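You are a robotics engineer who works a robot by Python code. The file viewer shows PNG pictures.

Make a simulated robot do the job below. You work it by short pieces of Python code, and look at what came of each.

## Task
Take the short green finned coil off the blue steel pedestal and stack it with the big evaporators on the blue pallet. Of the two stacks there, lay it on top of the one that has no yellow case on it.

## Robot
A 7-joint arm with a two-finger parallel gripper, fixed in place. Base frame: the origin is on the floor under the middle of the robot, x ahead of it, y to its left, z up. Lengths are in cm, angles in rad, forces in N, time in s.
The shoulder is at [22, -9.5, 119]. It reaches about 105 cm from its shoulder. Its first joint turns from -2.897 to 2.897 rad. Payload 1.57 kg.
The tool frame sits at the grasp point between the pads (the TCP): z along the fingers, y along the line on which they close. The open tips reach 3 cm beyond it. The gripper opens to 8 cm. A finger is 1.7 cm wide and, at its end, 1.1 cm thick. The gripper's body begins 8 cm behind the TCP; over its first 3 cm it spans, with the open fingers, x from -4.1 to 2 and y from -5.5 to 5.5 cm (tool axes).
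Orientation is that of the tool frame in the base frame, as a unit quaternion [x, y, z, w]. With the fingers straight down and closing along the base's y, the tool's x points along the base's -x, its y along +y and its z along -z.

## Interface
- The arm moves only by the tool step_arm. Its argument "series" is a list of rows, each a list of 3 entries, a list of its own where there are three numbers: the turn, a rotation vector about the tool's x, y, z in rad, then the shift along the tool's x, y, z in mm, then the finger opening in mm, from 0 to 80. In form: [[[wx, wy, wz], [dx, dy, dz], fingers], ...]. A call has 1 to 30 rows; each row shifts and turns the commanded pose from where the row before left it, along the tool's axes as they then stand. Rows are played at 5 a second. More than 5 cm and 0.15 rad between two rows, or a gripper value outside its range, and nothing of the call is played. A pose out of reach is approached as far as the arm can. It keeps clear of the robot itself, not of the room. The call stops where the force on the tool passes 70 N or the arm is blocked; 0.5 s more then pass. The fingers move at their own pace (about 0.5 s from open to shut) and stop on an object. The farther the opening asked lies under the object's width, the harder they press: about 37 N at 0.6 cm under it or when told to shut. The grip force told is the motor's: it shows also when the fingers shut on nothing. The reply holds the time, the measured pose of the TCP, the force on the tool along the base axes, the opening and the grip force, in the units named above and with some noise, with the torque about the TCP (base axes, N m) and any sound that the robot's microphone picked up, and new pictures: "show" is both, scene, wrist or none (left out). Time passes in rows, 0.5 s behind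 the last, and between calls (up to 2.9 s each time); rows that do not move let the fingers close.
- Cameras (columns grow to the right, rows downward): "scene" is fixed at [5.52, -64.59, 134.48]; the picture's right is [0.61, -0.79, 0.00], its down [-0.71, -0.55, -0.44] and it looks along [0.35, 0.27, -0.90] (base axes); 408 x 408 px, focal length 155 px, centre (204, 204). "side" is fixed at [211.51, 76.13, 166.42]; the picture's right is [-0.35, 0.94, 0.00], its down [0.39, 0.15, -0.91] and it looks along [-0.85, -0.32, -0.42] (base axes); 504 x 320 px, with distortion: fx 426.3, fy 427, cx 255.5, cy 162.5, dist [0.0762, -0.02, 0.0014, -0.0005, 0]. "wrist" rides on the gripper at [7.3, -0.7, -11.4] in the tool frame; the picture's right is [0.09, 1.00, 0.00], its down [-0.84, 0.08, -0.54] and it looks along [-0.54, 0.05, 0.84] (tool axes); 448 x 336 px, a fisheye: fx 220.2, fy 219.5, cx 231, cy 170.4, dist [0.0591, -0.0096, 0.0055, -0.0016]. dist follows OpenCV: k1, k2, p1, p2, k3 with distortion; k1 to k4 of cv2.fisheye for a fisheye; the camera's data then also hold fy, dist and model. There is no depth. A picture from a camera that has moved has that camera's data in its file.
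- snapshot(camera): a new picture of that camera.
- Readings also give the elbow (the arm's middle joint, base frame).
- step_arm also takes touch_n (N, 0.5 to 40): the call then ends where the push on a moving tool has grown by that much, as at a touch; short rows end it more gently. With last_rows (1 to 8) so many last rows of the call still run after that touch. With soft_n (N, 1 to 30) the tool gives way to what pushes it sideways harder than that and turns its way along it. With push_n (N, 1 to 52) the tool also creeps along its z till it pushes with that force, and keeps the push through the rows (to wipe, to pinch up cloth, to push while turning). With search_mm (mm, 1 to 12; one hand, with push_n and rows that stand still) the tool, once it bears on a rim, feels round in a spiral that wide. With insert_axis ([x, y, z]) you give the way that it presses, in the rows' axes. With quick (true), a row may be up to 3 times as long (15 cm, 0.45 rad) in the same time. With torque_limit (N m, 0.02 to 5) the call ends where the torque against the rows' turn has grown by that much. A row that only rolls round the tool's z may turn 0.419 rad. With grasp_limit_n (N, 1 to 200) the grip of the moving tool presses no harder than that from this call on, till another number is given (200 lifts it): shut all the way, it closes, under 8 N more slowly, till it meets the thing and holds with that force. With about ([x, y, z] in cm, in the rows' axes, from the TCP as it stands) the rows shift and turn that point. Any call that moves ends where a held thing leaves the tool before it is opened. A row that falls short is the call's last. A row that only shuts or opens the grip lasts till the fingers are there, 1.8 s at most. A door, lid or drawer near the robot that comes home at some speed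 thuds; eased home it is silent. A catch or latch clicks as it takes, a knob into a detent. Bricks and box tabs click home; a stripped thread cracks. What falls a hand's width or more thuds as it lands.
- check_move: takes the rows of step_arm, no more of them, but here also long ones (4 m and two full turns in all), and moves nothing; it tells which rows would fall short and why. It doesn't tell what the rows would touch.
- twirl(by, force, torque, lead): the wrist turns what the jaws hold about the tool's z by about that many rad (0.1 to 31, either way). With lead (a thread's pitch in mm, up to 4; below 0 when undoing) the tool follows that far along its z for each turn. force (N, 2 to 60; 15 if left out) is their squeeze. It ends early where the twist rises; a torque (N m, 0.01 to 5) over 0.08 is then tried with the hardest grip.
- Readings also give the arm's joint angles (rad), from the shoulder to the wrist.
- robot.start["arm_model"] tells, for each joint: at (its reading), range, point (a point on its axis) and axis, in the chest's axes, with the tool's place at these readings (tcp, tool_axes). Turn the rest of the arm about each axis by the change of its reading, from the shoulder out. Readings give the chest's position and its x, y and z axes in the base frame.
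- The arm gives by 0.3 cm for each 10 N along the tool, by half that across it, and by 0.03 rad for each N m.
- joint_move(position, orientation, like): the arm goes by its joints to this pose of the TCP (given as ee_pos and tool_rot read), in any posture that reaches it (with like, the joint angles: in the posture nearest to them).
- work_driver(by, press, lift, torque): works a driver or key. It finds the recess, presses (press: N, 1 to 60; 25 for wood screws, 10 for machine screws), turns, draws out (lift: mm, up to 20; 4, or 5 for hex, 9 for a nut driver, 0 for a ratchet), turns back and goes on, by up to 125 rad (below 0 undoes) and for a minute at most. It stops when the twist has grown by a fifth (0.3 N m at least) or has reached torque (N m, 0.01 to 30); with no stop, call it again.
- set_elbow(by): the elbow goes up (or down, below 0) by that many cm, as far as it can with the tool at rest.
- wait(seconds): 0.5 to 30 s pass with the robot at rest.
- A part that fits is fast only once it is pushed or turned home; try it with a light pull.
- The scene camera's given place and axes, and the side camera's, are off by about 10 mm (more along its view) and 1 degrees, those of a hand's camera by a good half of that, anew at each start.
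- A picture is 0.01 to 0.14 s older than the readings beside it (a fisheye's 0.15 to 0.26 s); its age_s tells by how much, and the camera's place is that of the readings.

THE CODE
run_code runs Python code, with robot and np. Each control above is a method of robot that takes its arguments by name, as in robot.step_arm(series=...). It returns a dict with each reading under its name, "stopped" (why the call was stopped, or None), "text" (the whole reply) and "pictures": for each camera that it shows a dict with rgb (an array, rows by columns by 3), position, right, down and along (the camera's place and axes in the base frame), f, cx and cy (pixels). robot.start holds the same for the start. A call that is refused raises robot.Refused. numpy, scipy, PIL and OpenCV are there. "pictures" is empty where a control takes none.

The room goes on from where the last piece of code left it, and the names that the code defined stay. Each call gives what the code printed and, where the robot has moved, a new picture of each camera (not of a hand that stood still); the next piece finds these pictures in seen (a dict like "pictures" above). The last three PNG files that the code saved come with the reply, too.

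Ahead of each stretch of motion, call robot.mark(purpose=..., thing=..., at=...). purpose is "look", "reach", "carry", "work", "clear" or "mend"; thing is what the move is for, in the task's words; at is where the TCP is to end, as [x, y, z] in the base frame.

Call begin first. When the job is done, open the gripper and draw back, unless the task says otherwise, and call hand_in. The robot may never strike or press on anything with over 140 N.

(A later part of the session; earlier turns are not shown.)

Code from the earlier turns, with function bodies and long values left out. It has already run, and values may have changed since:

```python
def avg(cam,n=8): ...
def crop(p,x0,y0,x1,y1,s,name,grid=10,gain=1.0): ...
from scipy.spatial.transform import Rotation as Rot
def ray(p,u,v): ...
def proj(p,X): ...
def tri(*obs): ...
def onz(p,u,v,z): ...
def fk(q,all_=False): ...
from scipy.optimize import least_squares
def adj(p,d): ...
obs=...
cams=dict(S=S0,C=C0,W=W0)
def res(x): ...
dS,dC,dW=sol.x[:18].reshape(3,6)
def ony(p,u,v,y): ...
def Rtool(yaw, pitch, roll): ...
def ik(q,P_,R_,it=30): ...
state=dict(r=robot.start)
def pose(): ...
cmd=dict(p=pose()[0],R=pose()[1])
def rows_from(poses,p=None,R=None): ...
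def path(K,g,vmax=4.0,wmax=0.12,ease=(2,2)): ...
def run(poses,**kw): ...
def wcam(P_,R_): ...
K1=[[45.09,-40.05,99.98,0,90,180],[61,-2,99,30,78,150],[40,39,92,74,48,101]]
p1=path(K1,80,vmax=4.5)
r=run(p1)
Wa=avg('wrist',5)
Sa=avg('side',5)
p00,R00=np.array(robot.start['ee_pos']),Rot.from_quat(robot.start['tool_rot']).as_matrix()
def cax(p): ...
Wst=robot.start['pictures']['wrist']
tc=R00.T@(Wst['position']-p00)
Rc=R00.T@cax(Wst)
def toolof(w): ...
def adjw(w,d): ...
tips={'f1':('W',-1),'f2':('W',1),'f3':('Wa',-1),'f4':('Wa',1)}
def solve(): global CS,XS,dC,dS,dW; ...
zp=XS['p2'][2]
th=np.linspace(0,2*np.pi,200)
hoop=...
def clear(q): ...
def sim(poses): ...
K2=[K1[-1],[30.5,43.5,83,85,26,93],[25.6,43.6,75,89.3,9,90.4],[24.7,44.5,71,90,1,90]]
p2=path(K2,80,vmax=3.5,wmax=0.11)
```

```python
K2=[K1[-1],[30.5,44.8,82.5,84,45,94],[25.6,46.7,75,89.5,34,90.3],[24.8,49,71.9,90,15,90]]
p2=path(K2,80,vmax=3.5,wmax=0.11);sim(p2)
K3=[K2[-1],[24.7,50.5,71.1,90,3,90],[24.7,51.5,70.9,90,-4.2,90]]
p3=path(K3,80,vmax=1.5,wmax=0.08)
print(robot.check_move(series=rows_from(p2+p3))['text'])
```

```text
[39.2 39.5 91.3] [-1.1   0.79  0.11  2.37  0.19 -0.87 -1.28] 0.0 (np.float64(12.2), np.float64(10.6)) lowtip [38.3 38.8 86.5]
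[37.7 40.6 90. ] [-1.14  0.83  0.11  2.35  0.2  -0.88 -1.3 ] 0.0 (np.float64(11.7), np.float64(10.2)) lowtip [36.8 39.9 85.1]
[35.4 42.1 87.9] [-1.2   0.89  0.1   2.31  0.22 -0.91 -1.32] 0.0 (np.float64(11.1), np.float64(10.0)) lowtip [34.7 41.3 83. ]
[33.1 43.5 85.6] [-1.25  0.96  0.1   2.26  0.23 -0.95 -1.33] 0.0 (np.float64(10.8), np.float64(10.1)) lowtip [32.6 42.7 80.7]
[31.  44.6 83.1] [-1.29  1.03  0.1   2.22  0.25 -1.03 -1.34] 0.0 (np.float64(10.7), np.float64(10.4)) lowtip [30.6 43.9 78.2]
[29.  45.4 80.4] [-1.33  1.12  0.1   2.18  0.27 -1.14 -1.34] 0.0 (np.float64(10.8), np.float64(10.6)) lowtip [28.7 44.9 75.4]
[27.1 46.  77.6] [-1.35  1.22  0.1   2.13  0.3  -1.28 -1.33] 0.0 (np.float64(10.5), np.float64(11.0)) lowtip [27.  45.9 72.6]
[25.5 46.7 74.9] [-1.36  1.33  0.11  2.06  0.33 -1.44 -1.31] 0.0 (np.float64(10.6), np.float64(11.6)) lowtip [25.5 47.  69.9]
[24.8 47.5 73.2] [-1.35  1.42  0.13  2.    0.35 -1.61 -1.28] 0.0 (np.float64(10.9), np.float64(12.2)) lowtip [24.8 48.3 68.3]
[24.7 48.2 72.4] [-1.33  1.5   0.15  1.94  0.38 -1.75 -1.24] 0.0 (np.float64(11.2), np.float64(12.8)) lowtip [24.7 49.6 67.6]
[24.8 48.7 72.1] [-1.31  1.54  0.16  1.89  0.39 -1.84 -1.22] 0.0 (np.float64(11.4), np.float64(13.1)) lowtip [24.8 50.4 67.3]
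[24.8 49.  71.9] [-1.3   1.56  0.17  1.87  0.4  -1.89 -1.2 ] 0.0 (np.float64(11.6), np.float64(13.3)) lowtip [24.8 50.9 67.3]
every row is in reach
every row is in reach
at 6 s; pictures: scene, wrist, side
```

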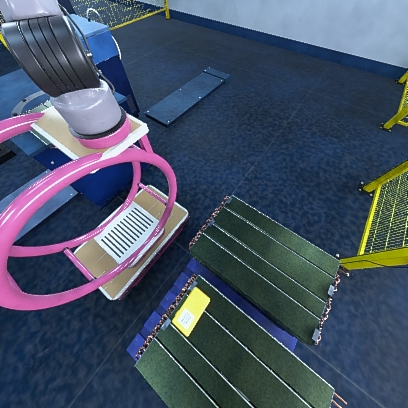

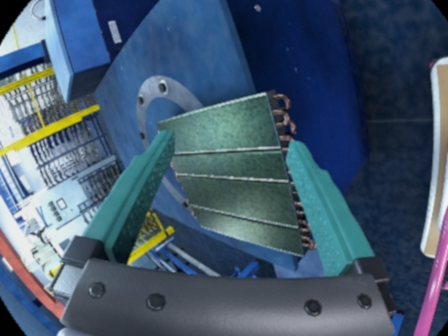

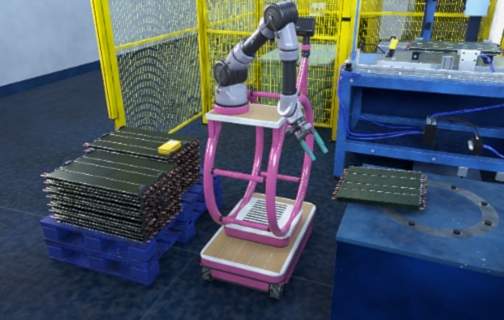

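```python
K2=[K1[-1],[30.8,43.6,82.3,84,45,94],[25.8,45.2,74.5,89.5,35,90.3],[24.8,48.5,71.7,90,16,90]]
p2=path(K2,80,vmax=3.2,wmax=0.10);sim(p2)
ck=robot.check_move(series=rows_from(p2))['text']
if ck.startswith('every'):
    r=run(p2)
    Wb=avg('wrist',5);Sb=avg('side',5);rb=r
    crop(Wb,0,0,448,336,3,'a.png',grid=20,gain=1.4)
    crop(Sb,270,130,440,240,8,'b.png',gain=1.3)
```

```text
[39.3 39.4 91.4] [-1.1   0.79  0.11  2.37  0.19 -0.87 -1.28] 0.0 (np.float64(12.2), np.float64(10.5)) lowtip [38.4 38.7 86.5]
[37.9 40.2 90.1] [-1.13  0.83  0.11  2.36  0.2  -0.9  -1.29] 0.0 (np.float64(11.4), np.float64(9.9)) lowtip [37.  39.5 85.2]
[35.8 41.4 88. ] [-1.19  0.89  0.1   2.32  0.22 -0.93 -1.31] 0.0 (np.float64(10.5), np.float64(9.3)) lowtip [35.1 40.6 83.2]
[33.8 42.4 85.9] [-1.23  0.95  0.1   2.29  0.23 -0.98 -1.32] 0.0 (np.float64(9.9), np.float64(9.1)) lowtip [33.2 41.6 81. ]
[31.8 43.2 83.6] [-1.27  1.02  0.1   2.26  0.24 -1.05 -1.33] 0.0 (np.float64(9.5), np.float64(9.2)) lowtip [31.4 42.5 78.7]
[30.  43.9 81.1] [-1.3   1.09  0.1   2.22  0.26 -1.13 -1.33] 0.0 (np.float64(9.5), np.float64(9.3)) lowtip [29.7 43.3 76.2]
[28.2 44.3 78.6] [-1.33  1.18  0.1   2.18  0.28 -1.24 -1.33] 0.0 (np.float64(9.2), np.float64(9.6)) lowtip [28.1 43.9 73.6]
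[26.6 44.8 75.9] [-1.35  1.27  0.1   2.13  0.31 -1.36 -1.32] 0.0 (np.float64(9.3), np.float64(10.1)) lowtip [26.6 44.7 71. ]
[25.4 45.5 73.7] [-1.35  1.37  0.12  2.07  0.34 -1.51 -1.3 ] 0.0 (np.float64(9.5), np.float64(10.9)) lowtip [25.4 45.9 68.7]
[24.9 46.5 72.6] [-1.34  1.44  0.13  2.01  0.36 -1.65 -1.27] 0.0 (np.float64(10.1), np.float64(11.7)) lowtip [24.9 47.3 67.7]
[24.8 47.5 72. ] [-1.32  1.51  0.15  1.95  0.38 -1.77 -1.24] 0.0 (np.float64(10.6), np.float64(12.4)) lowtip [24.8 48.8 67.2]
[24.8 48.2 71.8] [-1.31  1.54  0.16  1.91  0.39 -1.84 -1.22] 0.0 (np.float64(11.0), np.float64(12.8)) lowtip [24.8 49.8 67.1]
[24.8 48.5 71.7] [-1.3   1.56  0.16  1.88  0.4  -1.88 -1.2 ] 0.0 (np.float64(11.2), np.float64(13.1)) lowtip [24.8 50.3 67. ]
every row is in reach
clock: 9.5
ee_pos: [24.59, 48.45, 71.6]
tool_rot: [0.801, 0.001, 0.0, -0.599]
force: [-0.3, 0.0, 0.7]
moment: [0.01, -0.01, 0.0]
grip_width: 8.0
grasp_force: 0.1
joint angles: [-1.243, 1.573, 0.225, 1.887, 0.346, -1.852, -1.29]
elbow: [35.18, 31.92, 115.02]
joints allow a turn about the tool's z of: [2.443, -2.618]
chest position: [22.06, 0.01, 118.84]
chest axes: [[1.0, 0.0, -0.0007], [0.0, 1.0, -0.0007], [0.0007, 0.0007, 1.0]]
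at 10 s; pictures: scene, wrist, side, a.png, b.png
```

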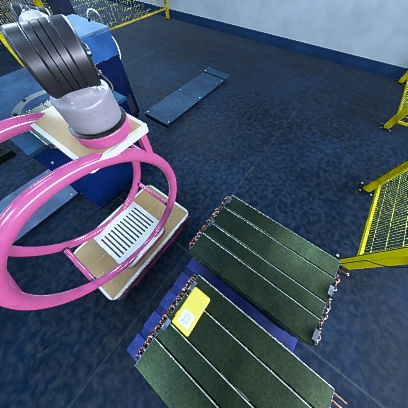

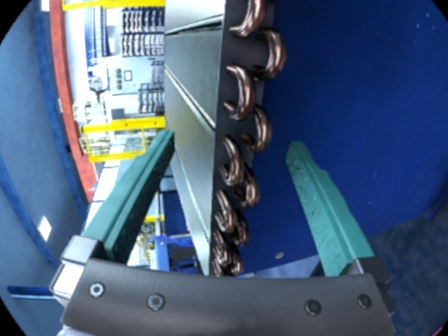

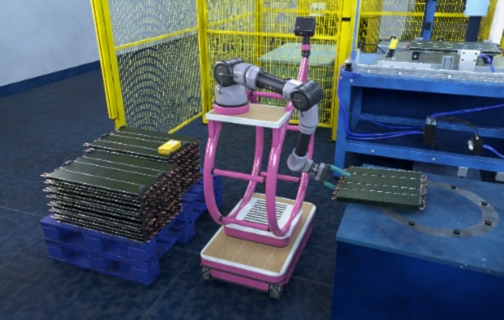

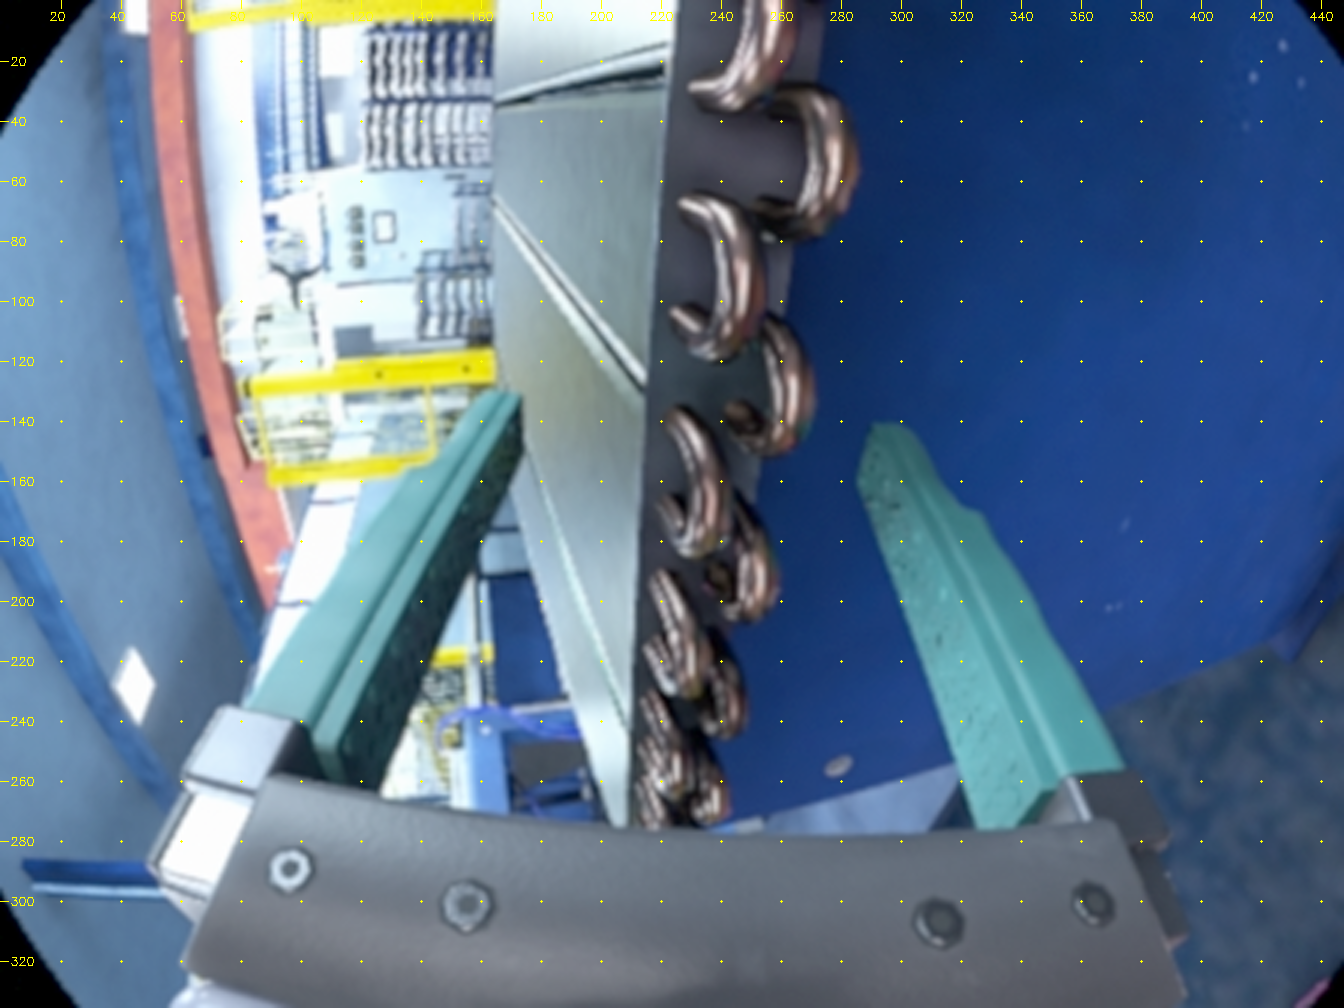

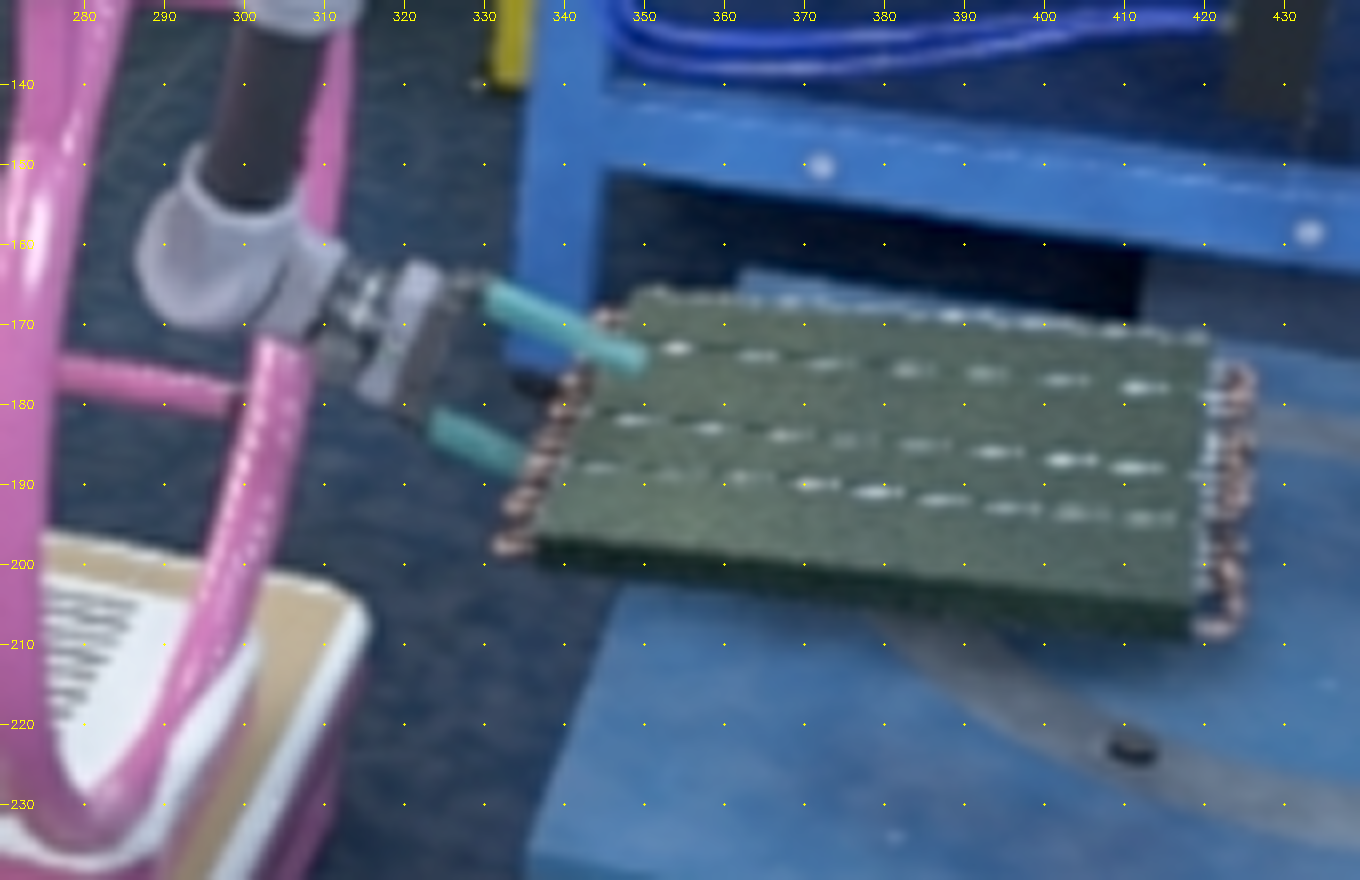

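```python
cams['Wb']=Wb
obs['e1']=dict(Wa=(280,146.7),Wb=(222,15))
obs['e2']=dict(Wa=(288,181),Wb=(214.5,128),S=(342.5,181))
obs['e3']=dict(Wa=(297.7,226.5),Wb=(209.5,240))
obs['e2f']=dict(Wa=(176,174),Wb=(164,66))
obs['f5']=dict(S=(350,174.6),Wb=(168,131)); tips['f5']=('Wb',-1)
solve()
w=CS['Wb'];ye=XS['e2'][1]
print('top',[ony(w,u,v,ye).tolist() for u,v in[(224,10),(221,50),(217.5,100),(213,160),(210.5,220)]])
print('bot',[ony(w,u,v,ye+.2).tolist() for u,v in[(274,10),(264,90),(252,160)]])
zp=XS['p2'][2]
print('ped edge',onz(CS['Wa'],243,75,zp),onz(CS['Wa'],248,94,zp),onz(CS['Wa'],291,257,zp),onz(CS['Wa'],294,270,zp),onz(CS['S'],347,203,zp))
print('ped edge low',ony(CS['Wa'],250,72,55.2),ony(CS['Wa'],256,91,55.2))
for n in ('f5','e1','e2','e3','e2f','c1','c2','c3','c4','p2'):
    print(n,{c:(proj(CS[c],XS[n])[0]-uv).round(1) for c,uv in obs[n].items()})
print(toolof(Wb))
```

```text
49.17737756580644 [[-0.29   0.392 -0.587 -0.003 -0.002  0.005]
 [ 0.074 -0.246  1.298  0.013 -0.01  -0.008]
 [-0.893  0.16   0.118  0.003 -0.002  0.002]]
fl_r [ 29.2 -13.3  39.6]
fl_l [29.1 13.6 39.5]
rl_r [-30.1 -14.   39.7]
rl_l [-30.5  13.9  39.7]
fm_r [ 38.1 -13.5  72.8]
g1 [-16.3 -10.1  27.5]
g2 [-16.3  10.1  27.6]
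f1 [ 45.  -44.6  96.9]
f2 [ 45.  -35.5  97. ]
s1 [ 51.3 -50.2  59.1]
s2 [  50.8 -109.5   59.1]
s3 [  6.4 -60.2  58.9]
s4 [   6.4 -120.    59. ]
p1 [68.7 55.1 69.9]
p2 [-2.9 55.3 69.9]
c1 [ 7.8 49.9 72.6]
pl [ 33.  -18.3 100.1]
c2 [41.3 49.9 72. ]
c3 [41.2 84.1 74.4]
c4 [ 7.8 84.  75. ]
b1 [49.6 82.1 70.7]
b2 [49.7 98.4 70.7]
b3 [ 37.9 110.2  70.6]
b5 [10.3 98.3 70.7]
f3 [42.  43.9 92.6]
f4 [38.5 38.  86.6]
e1 [32.3 49.9 72.4]
e2 [26.  49.9 72.3]
e3 [15.7 49.9 72.3]
e2f [25.7 84.6 75.1]
f5 [24.6 52.8 75.1]
top [[32.6, 49.9, 72.3], [30.5, 49.9, 72.3], [27.7, 49.9, 72.3], [23.7, 49.9, 72.3], [18.2, 49.9, 72.3]]
bot [[33.1, 50.1, 69.4], [28.3, 50.1, 69.4], [23.4, 50.1, 69.5]]
ped edge [44.9 55.3 69.9] [41.5 55.5 69.9] [ 2.1 55.5 69.9] [-3.  55.4 69.9] [42.  55.  69.9]
ped edge low [45.1 55.2 67.9] [41.5 55.2 67.8]
f5 {'S': array([-0.3,  0.8]), 'Wb': array([-0.5,  1. ])}
e1 {'Wa': array([-0. ,  0.1]), 'Wb': array([ 0., -0.])}
e2 {'Wa': array([-0., -0.]), 'Wb': array([ 0., -0.]), 'S': array([-0. , -0.2])}
e3 {'Wa': array([0.2, 0.2]), 'Wb': array([-0. , -0.1])}
e2f {'Wa': array([0., 1.]), 'Wb': array([ 0.2, -0.4])}
c1 {'S': array([ 0. , -0.1]), 'C': array([0.2, 0.2]), 'Wa': array([-0.1,  0. ])}
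c2 {'S': array([ 0.6, -0.4]), 'Wa': array([ 0.1, -0.1])}
c3 {'S': array([-0.2,  0.4]), 'Wa': array([-0.2,  0.2])}
c4 {'S': array([ 0. , -0.1]), 'Wa': array([ 0.1, -0.1])}
p2 {'S': array([0.3, 0.5]), 'C': array([-0.2, -0.4]), 'Wa': array([0.4, 0. ])}
(array([24.558, 48.612, 71.521]), array([[ 1.   , -0.004, -0.001],
       [-0.001, -0.284,  0.959],
       [-0.004, -0.959, -0.284]]))
at 10 s; pictures: none, as the robot has not moved
```

```python
K3=[K2[-1],[24.77,50.3,71.2,90,4,90],[24.75,51.6,71.15,90,-4.4,90]]
p3=path(K3,(80,56),vmax=1.2,wmax=0.08,ease=(1,2));sim(p3)
r=run(p3)
Wc=avg('wrist',5);rc=r
crop(Wc,0,0,448,336,3,'a.png',grid=20,gain=1.6)
print(toolof(Wc))
```

```text
[24.8 48.8 71.6] [-1.24  1.6   0.22  1.86  0.34 -1.9  -1.27] 0.0 (np.float64(11.2), np.float64(13.0)) lowtip [24.8 50.8 67.2]
[24.8 49.5 71.4] [-1.22  1.64  0.23  1.8   0.34 -1.98 -1.24] 0.0 (np.float64(11.6), np.float64(13.4)) lowtip [24.8 51.9 67.3]
[24.8 50.2 71.2] [-1.21  1.69  0.25  1.74  0.34 -2.06 -1.21] 0.0 (np.float64(12.1), np.float64(12.9)) lowtip [24.8 52.9 67.6]
[24.8 50.9 71.2] [-1.21  1.73  0.26  1.67  0.33 -2.12 -1.18] 0.0 (np.float64(12.0), np.float64(11.4)) lowtip [24.8 53.9 67.9]
[24.8 51.4 71.1] [-1.2   1.76  0.27  1.63  0.33 -2.17 -1.16] 0.0 (np.float64(11.1), np.float64(10.4)) lowtip [24.8 54.5 68.3]
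[24.8 51.6 71.2] [-1.2   1.77  0.27  1.6   0.34 -2.19 -1.14] 0.0 (np.float64(10.7), np.float64(10.0)) lowtip [24.8 54.8 68.6]
every row is in reach
clock: 11.1
ee_pos: [24.62, 51.5, 70.97]
tool_rot: [-0.68, -0.001, -0.001, 0.733]
force: [0.4, 0.1, 0.7]
moment: [0.01, -0.04, 0.01]
grip_width: 5.6
grasp_force: 0.0
joint angles: [-1.162, 1.785, 0.307, 1.606, 0.267, -2.162, -1.208]
elbow: [37.33, 29.21, 105.82]
joints allow a turn about the tool's z of: [4.887, -2.618]
chest position: [22.06, 0.0, 118.84]
chest axes: [[1.0, 0.0, -0.0007], [0.0, 1.0, -0.0007], [0.0007, 0.0007, 1.0]]
(array([24.659, 51.66 , 70.876]), array([[ 1.   ,  0.   ,  0.   ],
       [-0.   ,  0.077,  0.997],
       [ 0.   , -0.997,  0.077]]))
at 11 s; pictures: scene, wrist, side, a.png
```

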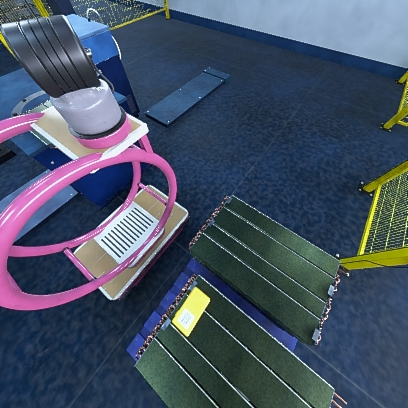

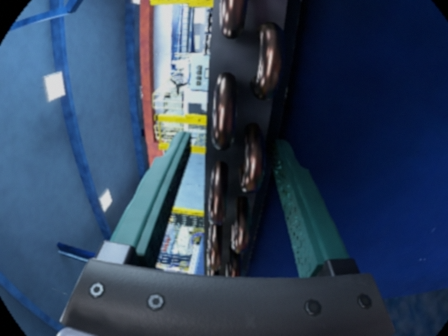

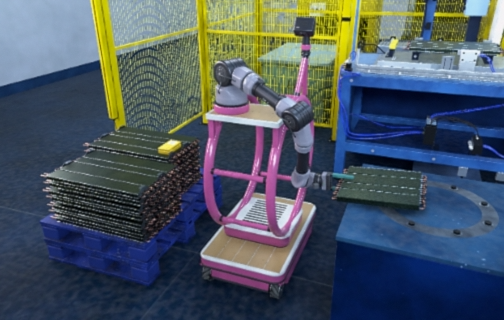

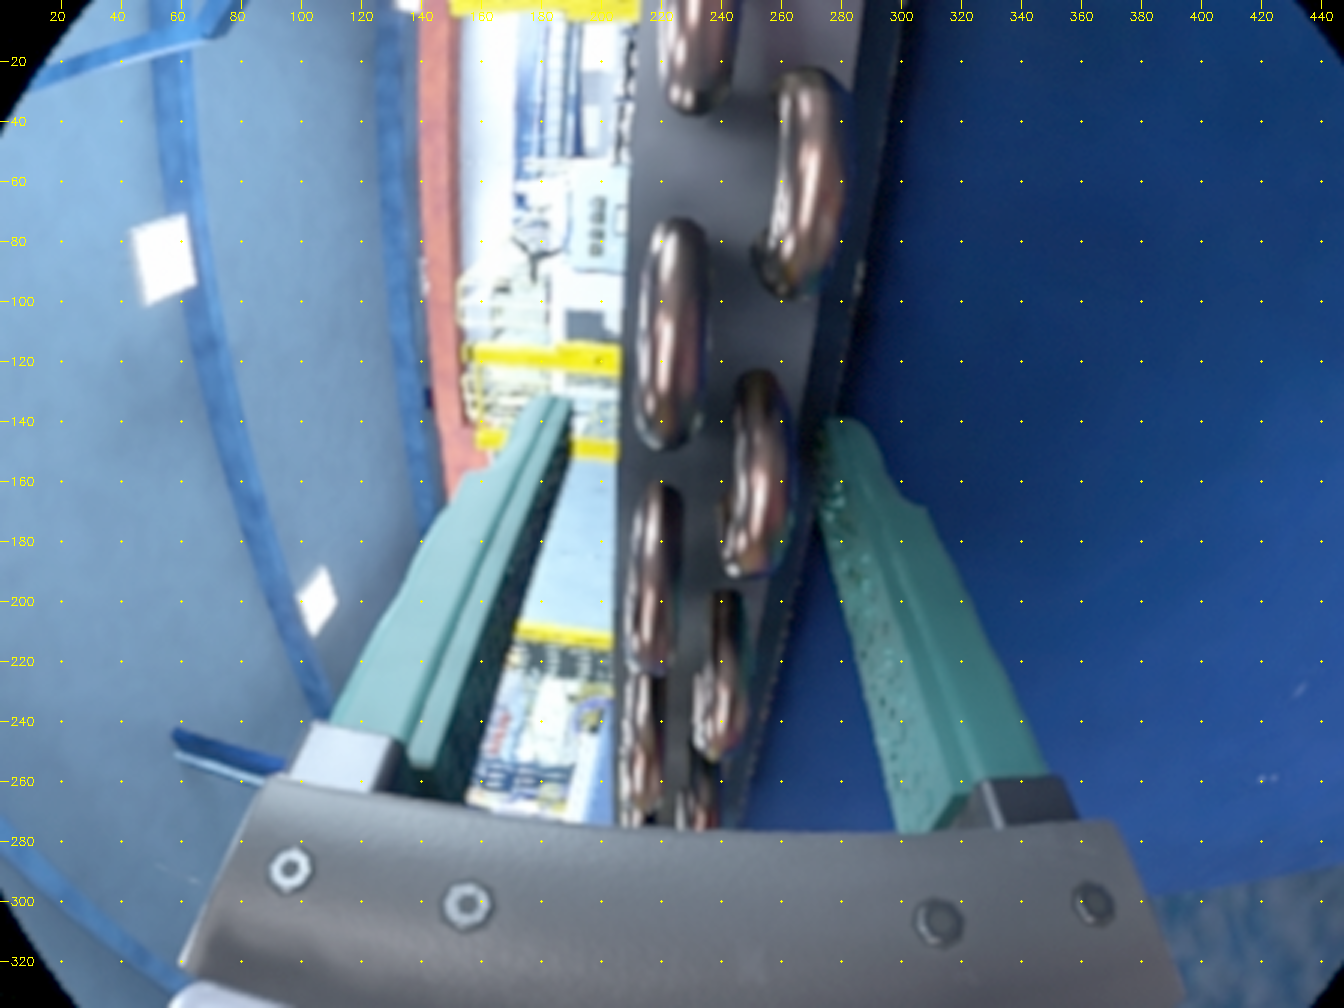

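```python
r=run([(cmd['p'],cmd['R'],0)]*2)
Wd=avg('wrist',4);rd=r
crop(Wd,0,0,448,336,3,'a.png',grid=20,gain=1.6)
```

```text
clock: 12.5
ee_pos: [24.56, 51.66, 71.13]
tool_rot: [-0.68, -0.001, 0.0, 0.733]
force: [1.3, -0.1, 0.7]
mean force: [0.64, 0.21, 0.24]
moment: [0.07, -0.01, 0.03]
grip_width: 2.67
grasp_force: 37.0
joint angles: [-1.162, 1.784, 0.307, 1.606, 0.267, -2.162, -1.206]
elbow: [37.51, 28.93, 106.01]
joints allow a turn about the tool's z of: [4.887, -2.618]
chest position: [22.06, 0.0, 118.84]
chest axes: [[1.0, 0.0, -0.0007], [0.0, 1.0, -0.0007], [0.0007, 0.0007, 1.0]]
at 13 s; pictures: scene, wrist, side, a.png
```

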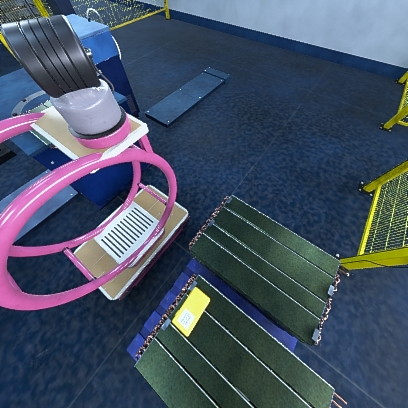

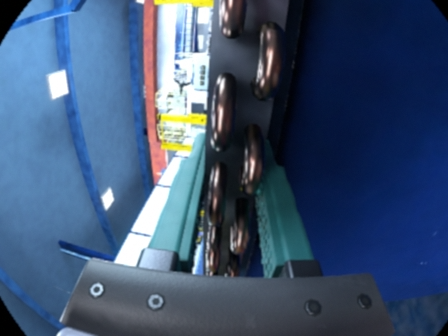

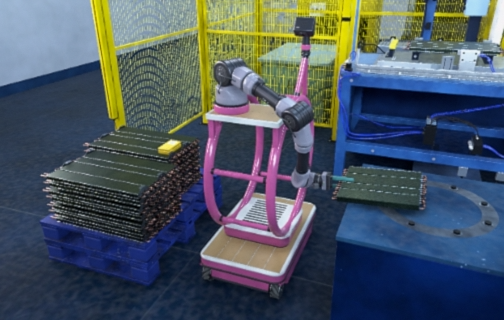

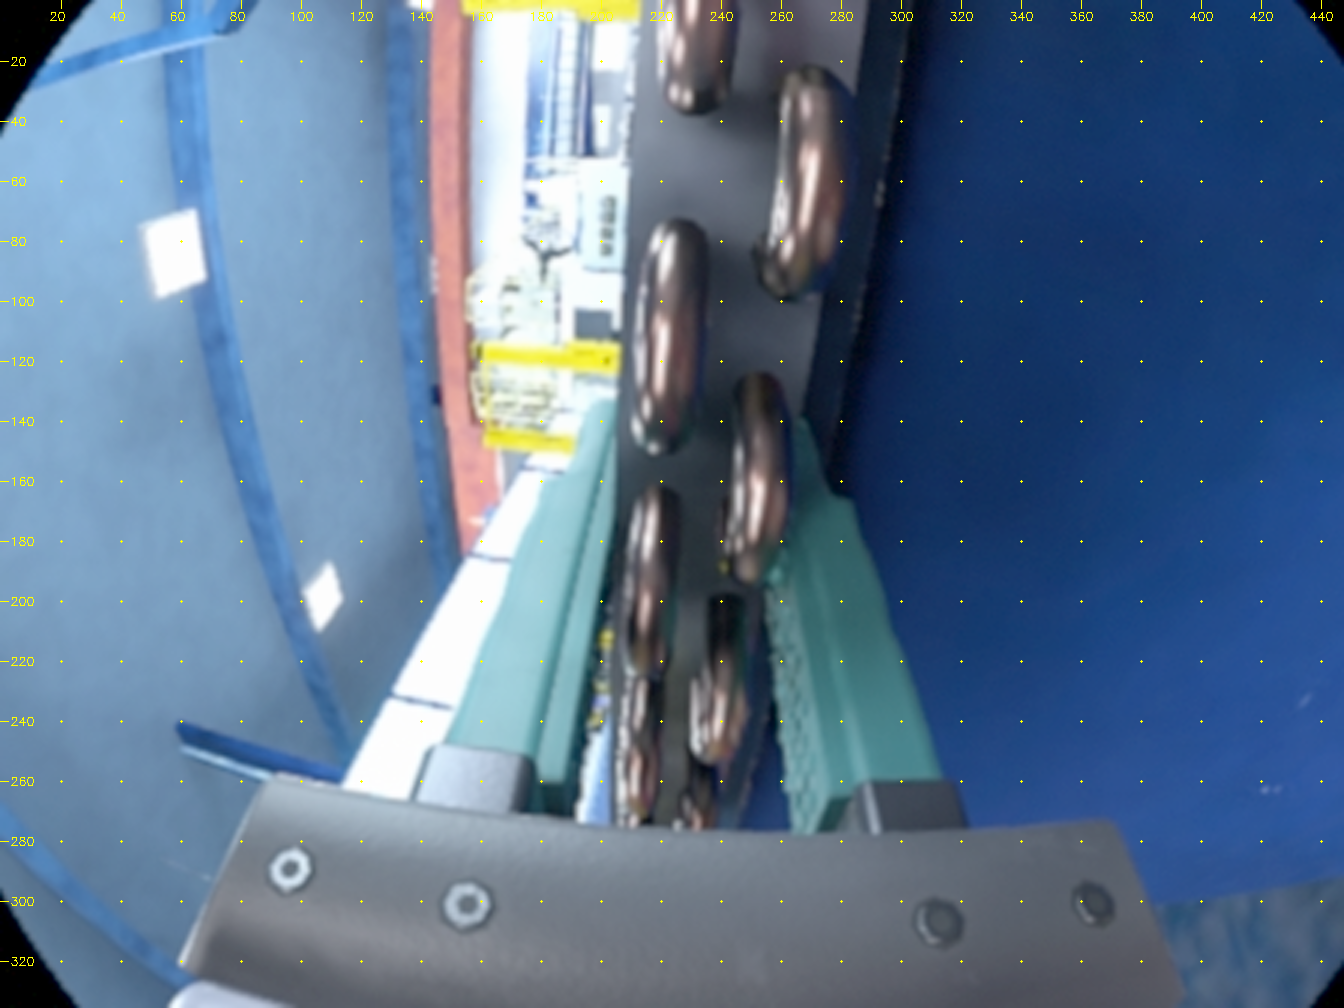

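```python
K4=[K3[-1],[24.75,51.6,77,90,-4.4,90]]
p4=path(K4,0,vmax=1.0,ease=(2,2))
print(robot.check_move(series=rows_from(p4))['text'])
robot.mark(purpose='carry',thing='short green finned coil',at=[32.5,-64.5,66])
r=run(p4)
We=avg('wrist',4);Se=avg('side',5);re_=r
crop(We,0,0,448,336,3,'a.png',grid=20,gain=1.6)
crop(Se,270,130,440,240,8,'b.png',gain=1.3)
```

```text
every row is in reach
clock: 15.7
ee_pos: [24.52, 51.65, 76.81]
tool_rot: [-0.68, 0.0, -0.001, 0.733]
force: [0.1, 1.1, -10.5]
moment: [-1.63, -0.01, 0.0]
grip_width: 2.69
grasp_force: 37.0
joint angles: [-1.127, 1.667, 0.344, 1.768, 0.286, -2.187, -1.246]
elbow: [39.0, 29.73, 110.91]
joints allow a turn about the tool's z of: [5.061, -2.793]
chest position: [22.12, 0.07, 119.0]
chest axes: [[1.0, 0.0, -0.0008], [0.0, 1.0, -0.0012], [0.0008, 0.0012, 1.0]]
at 16 s; pictures: scene, wrist, side, a.png, b.png
```

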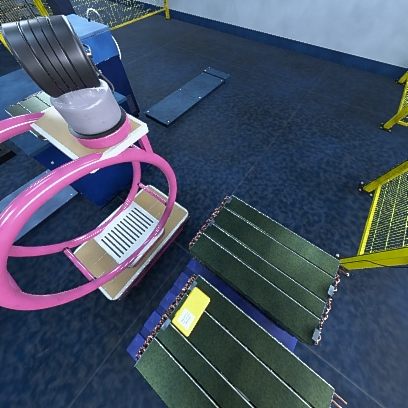

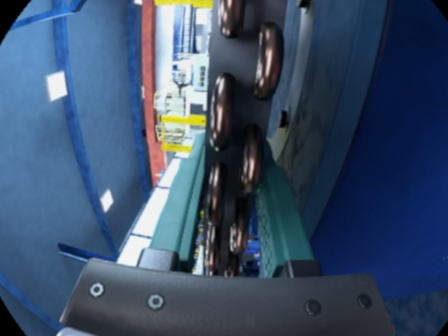

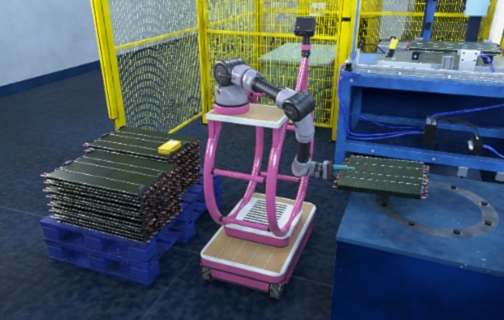

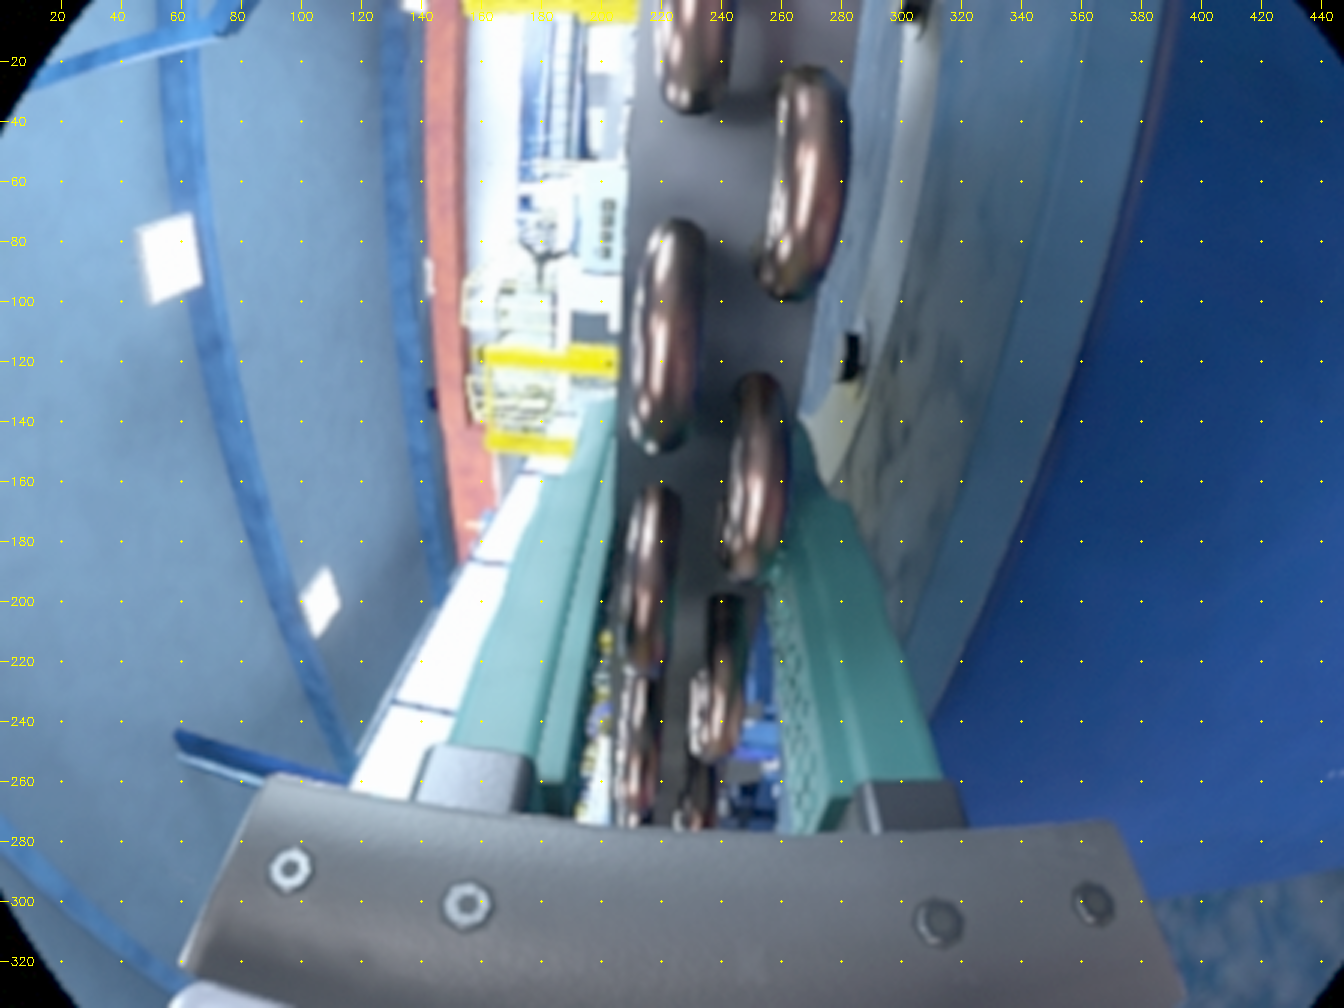

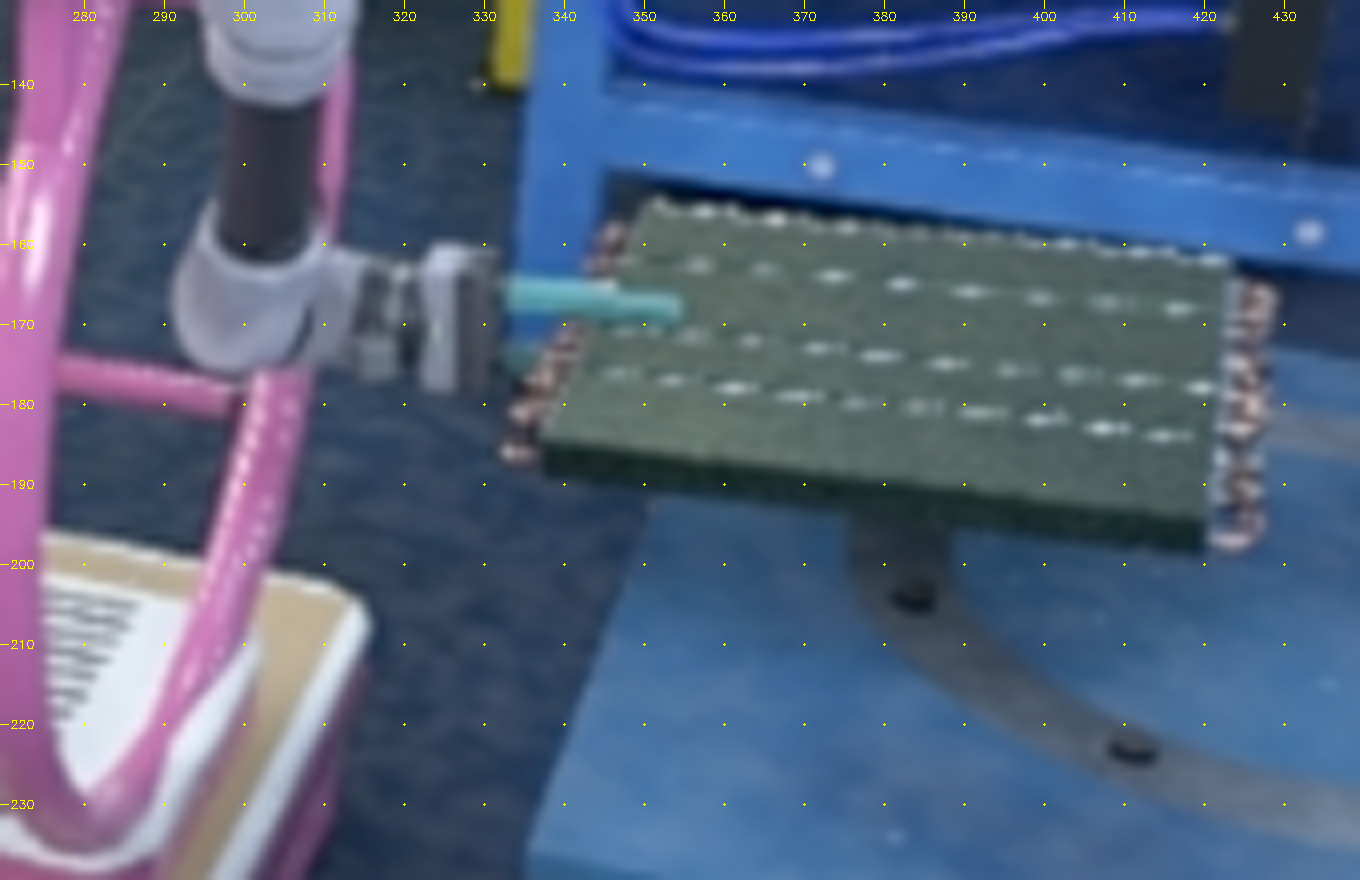

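```python
st=np.array([onz(CS['C'],u,v,59.05) for u,v in [(232,194.5),(339.5,261),(312,343.5),(189.5,249)]]);print(st,st.mean(0))
print([onz(CS['C'],u,v,59.05).tolist() for u,v in [(223,206.5),(334,278),(202,232.5),(320,319.5)]])
print('case',tri((CS['S'],157.5,148),(CS['C'],210,299)))
def pol(az,r_,z,yaw,pitch): return [22+r_*np.cos(np.radians(az)),-9.5+r_*np.sin(np.radians(az)),z,yaw,pitch,90]
K5=[K4[-1],pol(72,66,80,73,-3.5),pol(50,68,81,50,-2),pol(25,66,81,23,0),pol(0,63,80,-4,2)]
p5=path(K5,0,vmax=4.4,ease=(3,3))
K6=[K5[-1],pol(-25,60.5,78.5,-31,4),pol(-52,58,75.5,-61,6.5),[32.5,-65.5,70.5,-90.3,9.5,90]]
p6=path(K6,0,vmax=4.2,ease=(3,4))
print(len(p5),len(p6));sim(p5)
print(robot.check_move(series=rows_from((p5+p6)[::-2][::-1]))['text'])
```

```text
[[  51.2  -50.1   59.1]
 [  50.8 -109.5   59. ]
 [  13.8 -109.7   59. ]
 [  12.9  -50.1   59. ]] [ 32.175 -79.85   59.025]
[[41.7, -50.3, 59.0], [41.9, -109.6, 59.0], [23.1, -50.0, 59.0], [23.1, -109.6, 59.0]]
case (array([  2.2, -69.8,  62.5]), [0.22, 0.22])
27 24
[25.8 51.8 77.2] [-1.12  1.65  0.33  1.77  0.3  -2.18 -1.23] 0.0 (np.float64(12.4), np.float64(13.4)) lowtip [25.8 54.8 77.4]
[27.8 52.2 77.6] [-1.11  1.64  0.32  1.77  0.32 -2.18 -1.21] 0.0 (np.float64(12.6), np.float64(13.5)) lowtip [28.  55.2 77.8]
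[30.9 52.7 78.2] [-1.08  1.61  0.31  1.76  0.35 -2.16 -1.19] 0.0 (np.float64(12.8), np.float64(13.7)) lowtip [31.2 55.7 78.4]
[35.  53.2 78.9] [-1.05  1.59  0.29  1.75  0.38 -2.14 -1.17] 0.0 (np.float64(13.1), np.float64(14.2)) lowtip [35.6 56.2 79.1]
[39.2 53.4 79.6] [-1.03  1.56  0.27  1.74  0.42 -2.11 -1.15] 0.0 (np.float64(13.4), np.float64(14.8)) lowtip [39.9 56.3 79.8]
[43.4 53.2 80.1] [-0.99  1.54  0.24  1.73  0.45 -2.09 -1.13] 0.0 (np.float64(13.5), np.float64(15.5)) lowtip [44.3 56.  80.3]
[47.6 52.4 80.5] [-0.96  1.52  0.22  1.72  0.47 -2.07 -1.11] 0.0 (np.float64(13.4), np.float64(16.2)) lowtip [48.7 55.1 80.7]
[51.6 51.1 80.7] [-0.93  1.51  0.2   1.72  0.5  -2.06 -1.09] 0.0 (np.float64(13.4), np.float64(17.0)) lowtip [52.9 53.8 80.9]
[55.5 49.4 80.9] [-0.89  1.5   0.17  1.72  0.52 -2.05 -1.07] 0.0 (np.float64(13.5), np.float64(18.0)) lowtip [57. 52. 81.]
[59.2 47.3 80.9] [-0.85  1.5   0.15  1.71  0.54 -2.04 -1.05] 0.0 (np.float64(13.7), np.float64(19.0)) lowtip [60.8 49.9 81.1]
[62.7 45.  81. ] [-0.81  1.49  0.13  1.72  0.56 -2.04 -1.03] 0.0 (np.float64(14.1), np.float64(19.8)) lowtip [64.5 47.4 81.1]
[66.  42.3 81. ] [-0.76  1.48  0.11  1.72  0.58 -2.03 -1.01] 0.0 (np.float64(14.8), np.float64(20.0)) lowtip [68.  44.6 81.1]
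[69.1 39.4 81. ] [-0.72  1.48  0.09  1.72  0.6  -2.03 -0.99] 0.0 (np.float64(15.6), np.float64(20.1)) lowtip [71.2 41.6 81.1]
[72.  36.3 81.1] [-0.68  1.48  0.07  1.73  0.63 -2.03 -0.97] 0.0 (np.float64(16.6), np.float64(20.2)) lowtip [74.2 38.3 81.1]
[74.5 32.9 81.1] [-0.63  1.47  0.06  1.74  0.65 -2.04 -0.95] 0.0 (np.float64(17.7), np.float64(20.2)) lowtip [76.9 34.8 81.1]
[76.9 29.4 81.1] [-0.58  1.47  0.05  1.75  0.67 -2.04 -0.93] 0.0 (np.float64(18.9), np.float64(20.3)) lowtip [79.3 31.1 81.1]
[78.9 25.7 81.1] [-0.53  1.46  0.03  1.76  0.69 -2.05 -0.91] 0.0 (np.float64(20.1), np.float64(20.4)) lowtip [81.5 27.2 81.1]
[80.6 21.8 81. ] [-0.48  1.46  0.02  1.78  0.72 -2.06 -0.9 ] 0.0 (np.float64(21.4), np.float64(20.4)) lowtip [83.3 23.1 81.1]
[82.  17.8 81. ] [-0.43  1.46  0.01  1.79  0.75 -2.07 -0.88] 0.0 (np.float64(22.7), np.float64(20.4)) lowtip [84.8 18.9 81. ]
[83.1 13.7 80.9] [-0.38  1.46  0.    1.81  0.77 -2.09 -0.86] 0.0 (np.float64(23.1), np.float64(20.5)) lowtip [85.9 14.6 80.9]
[83.8  9.5 80.8] [-0.33  1.46 -0.01  1.82  0.8  -2.1  -0.84] 0.0 (np.float64(22.9), np.float64(20.5)) lowtip [86.7 10.2 80.7]
[84.3  5.3 80.6] [-0.28  1.46 -0.01  1.84  0.83 -2.11 -0.82] 0.0 (np.float64(22.7), np.float64(20.5)) lowtip [87.3  5.8 80.6]
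[84.6  1.1 80.5] [-0.23  1.46 -0.02  1.85  0.85 -2.12 -0.79] 0.0 (np.float64(22.4), np.float64(20.4)) lowtip [87.6  1.4 80.4]
[84.8 -3.1 80.3] [-0.18  1.47 -0.04  1.86  0.87 -2.13 -0.78] 0.0 (np.float64(22.2), np.float64(20.4)) lowtip [87.8 -3.  80.2]
[84.9 -6.3 80.1] [-0.14  1.47 -0.05  1.86  0.88 -2.12 -0.77] 0.0 (np.float64(22.0), np.float64(20.4)) lowtip [87.9 -6.4 80. ]
[85.  -8.4 80. ] [-0.11  1.47 -0.05  1.86  0.89 -2.12 -0.76] 0.0 (np.float64(21.9), np.float64(20.4)) lowtip [88.  -8.6 79.9]
[85.  -9.5 80. ] [-0.1   1.47 -0.06  1.86  0.89 -2.12 -0.76] 0.0 (np.float64(21.8), np.float64(20.4)) lowtip [88.  -9.7 79.9]
every row is in reach
every row is in reach
at 16 s; pictures: scene, wrist, side
```

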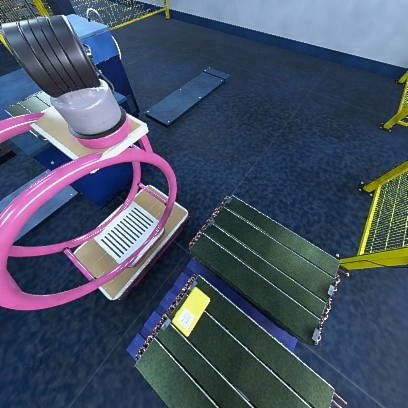

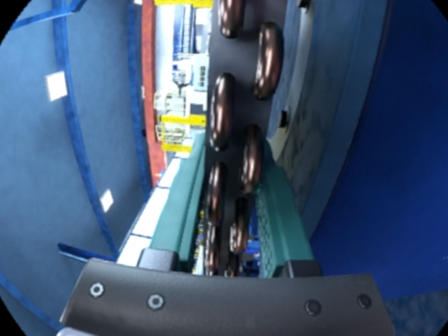

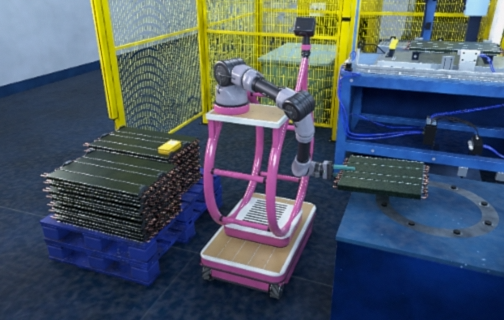

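```python
K6[-1]=[32.3,-65.5,70.5,-90,9.5,90]
p6=path(K6,0,vmax=4.2,ease=(3,4))
r=run(p5)
if not r['stopped'] and abs(r['grip_width']-2.69)<0.12 and r['force'][2]<-8 and abs(r['moment'][0])<0.35:
    r=run(p6)
Wf=avg('wrist',4);Sf=avg('side',5);Cf=avg('scene',4);rf=r
crop(Wf,0,0,448,336,3,'a.png',grid=20,gain=1.6)
crop(Sf,30,90,220,250,7,'b.png',gain=1.4)
crop(Cf,150,160,370,380,5,'c.png',gain=1.3)
```

```text
clock: 21.8
ee_pos: [84.61, -9.46, 80.28]
tool_rot: [-0.491, 0.539, -0.495, 0.473]
force: [0.1, 0.0, -10.9]
moment: [0.14, 1.67, -0.05]
grip_width: 2.72
grasp_force: 37.5
joint angles: [0.03, 1.45, 0.066, 1.89, 0.778, -2.119, -0.874]
elbow: [65.59, -10.41, 120.09]
joints allow a turn about the tool's z of: [5.236, -2.793]
chest position: [22.13, -0.1, 118.99]
chest axes: [[1.0, -0.0001, -0.0015], [0.0001, 1.0, 0.0006], [0.0015, -0.0006, 1.0]]
clock: 27.6
ee_pos: [32.28, -65.53, 70.5]
tool_rot: [0.003, 0.763, -0.647, 0.006]
force: [-0.3, -0.6, -11.1]
moment: [1.59, 0.04, -0.15]
grip_width: 2.72
grasp_force: 36.5
joint angles: [1.025, 1.656, -0.211, 1.827, 1.136, -1.955, -0.567]
elbow: [43.59, -46.7, 111.13]
joints allow a turn about the tool's z of: [5.061, -2.793]
chest position: [22.13, -0.3, 119.0]
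chest axes: [[1.0, 0.0, -0.0009], [0.0, 1.0, 0.0022], [0.0009, -0.0022, 1.0]]
at 28 s; pictures: scene, wrist, side, a.png, b.png, c.png
```

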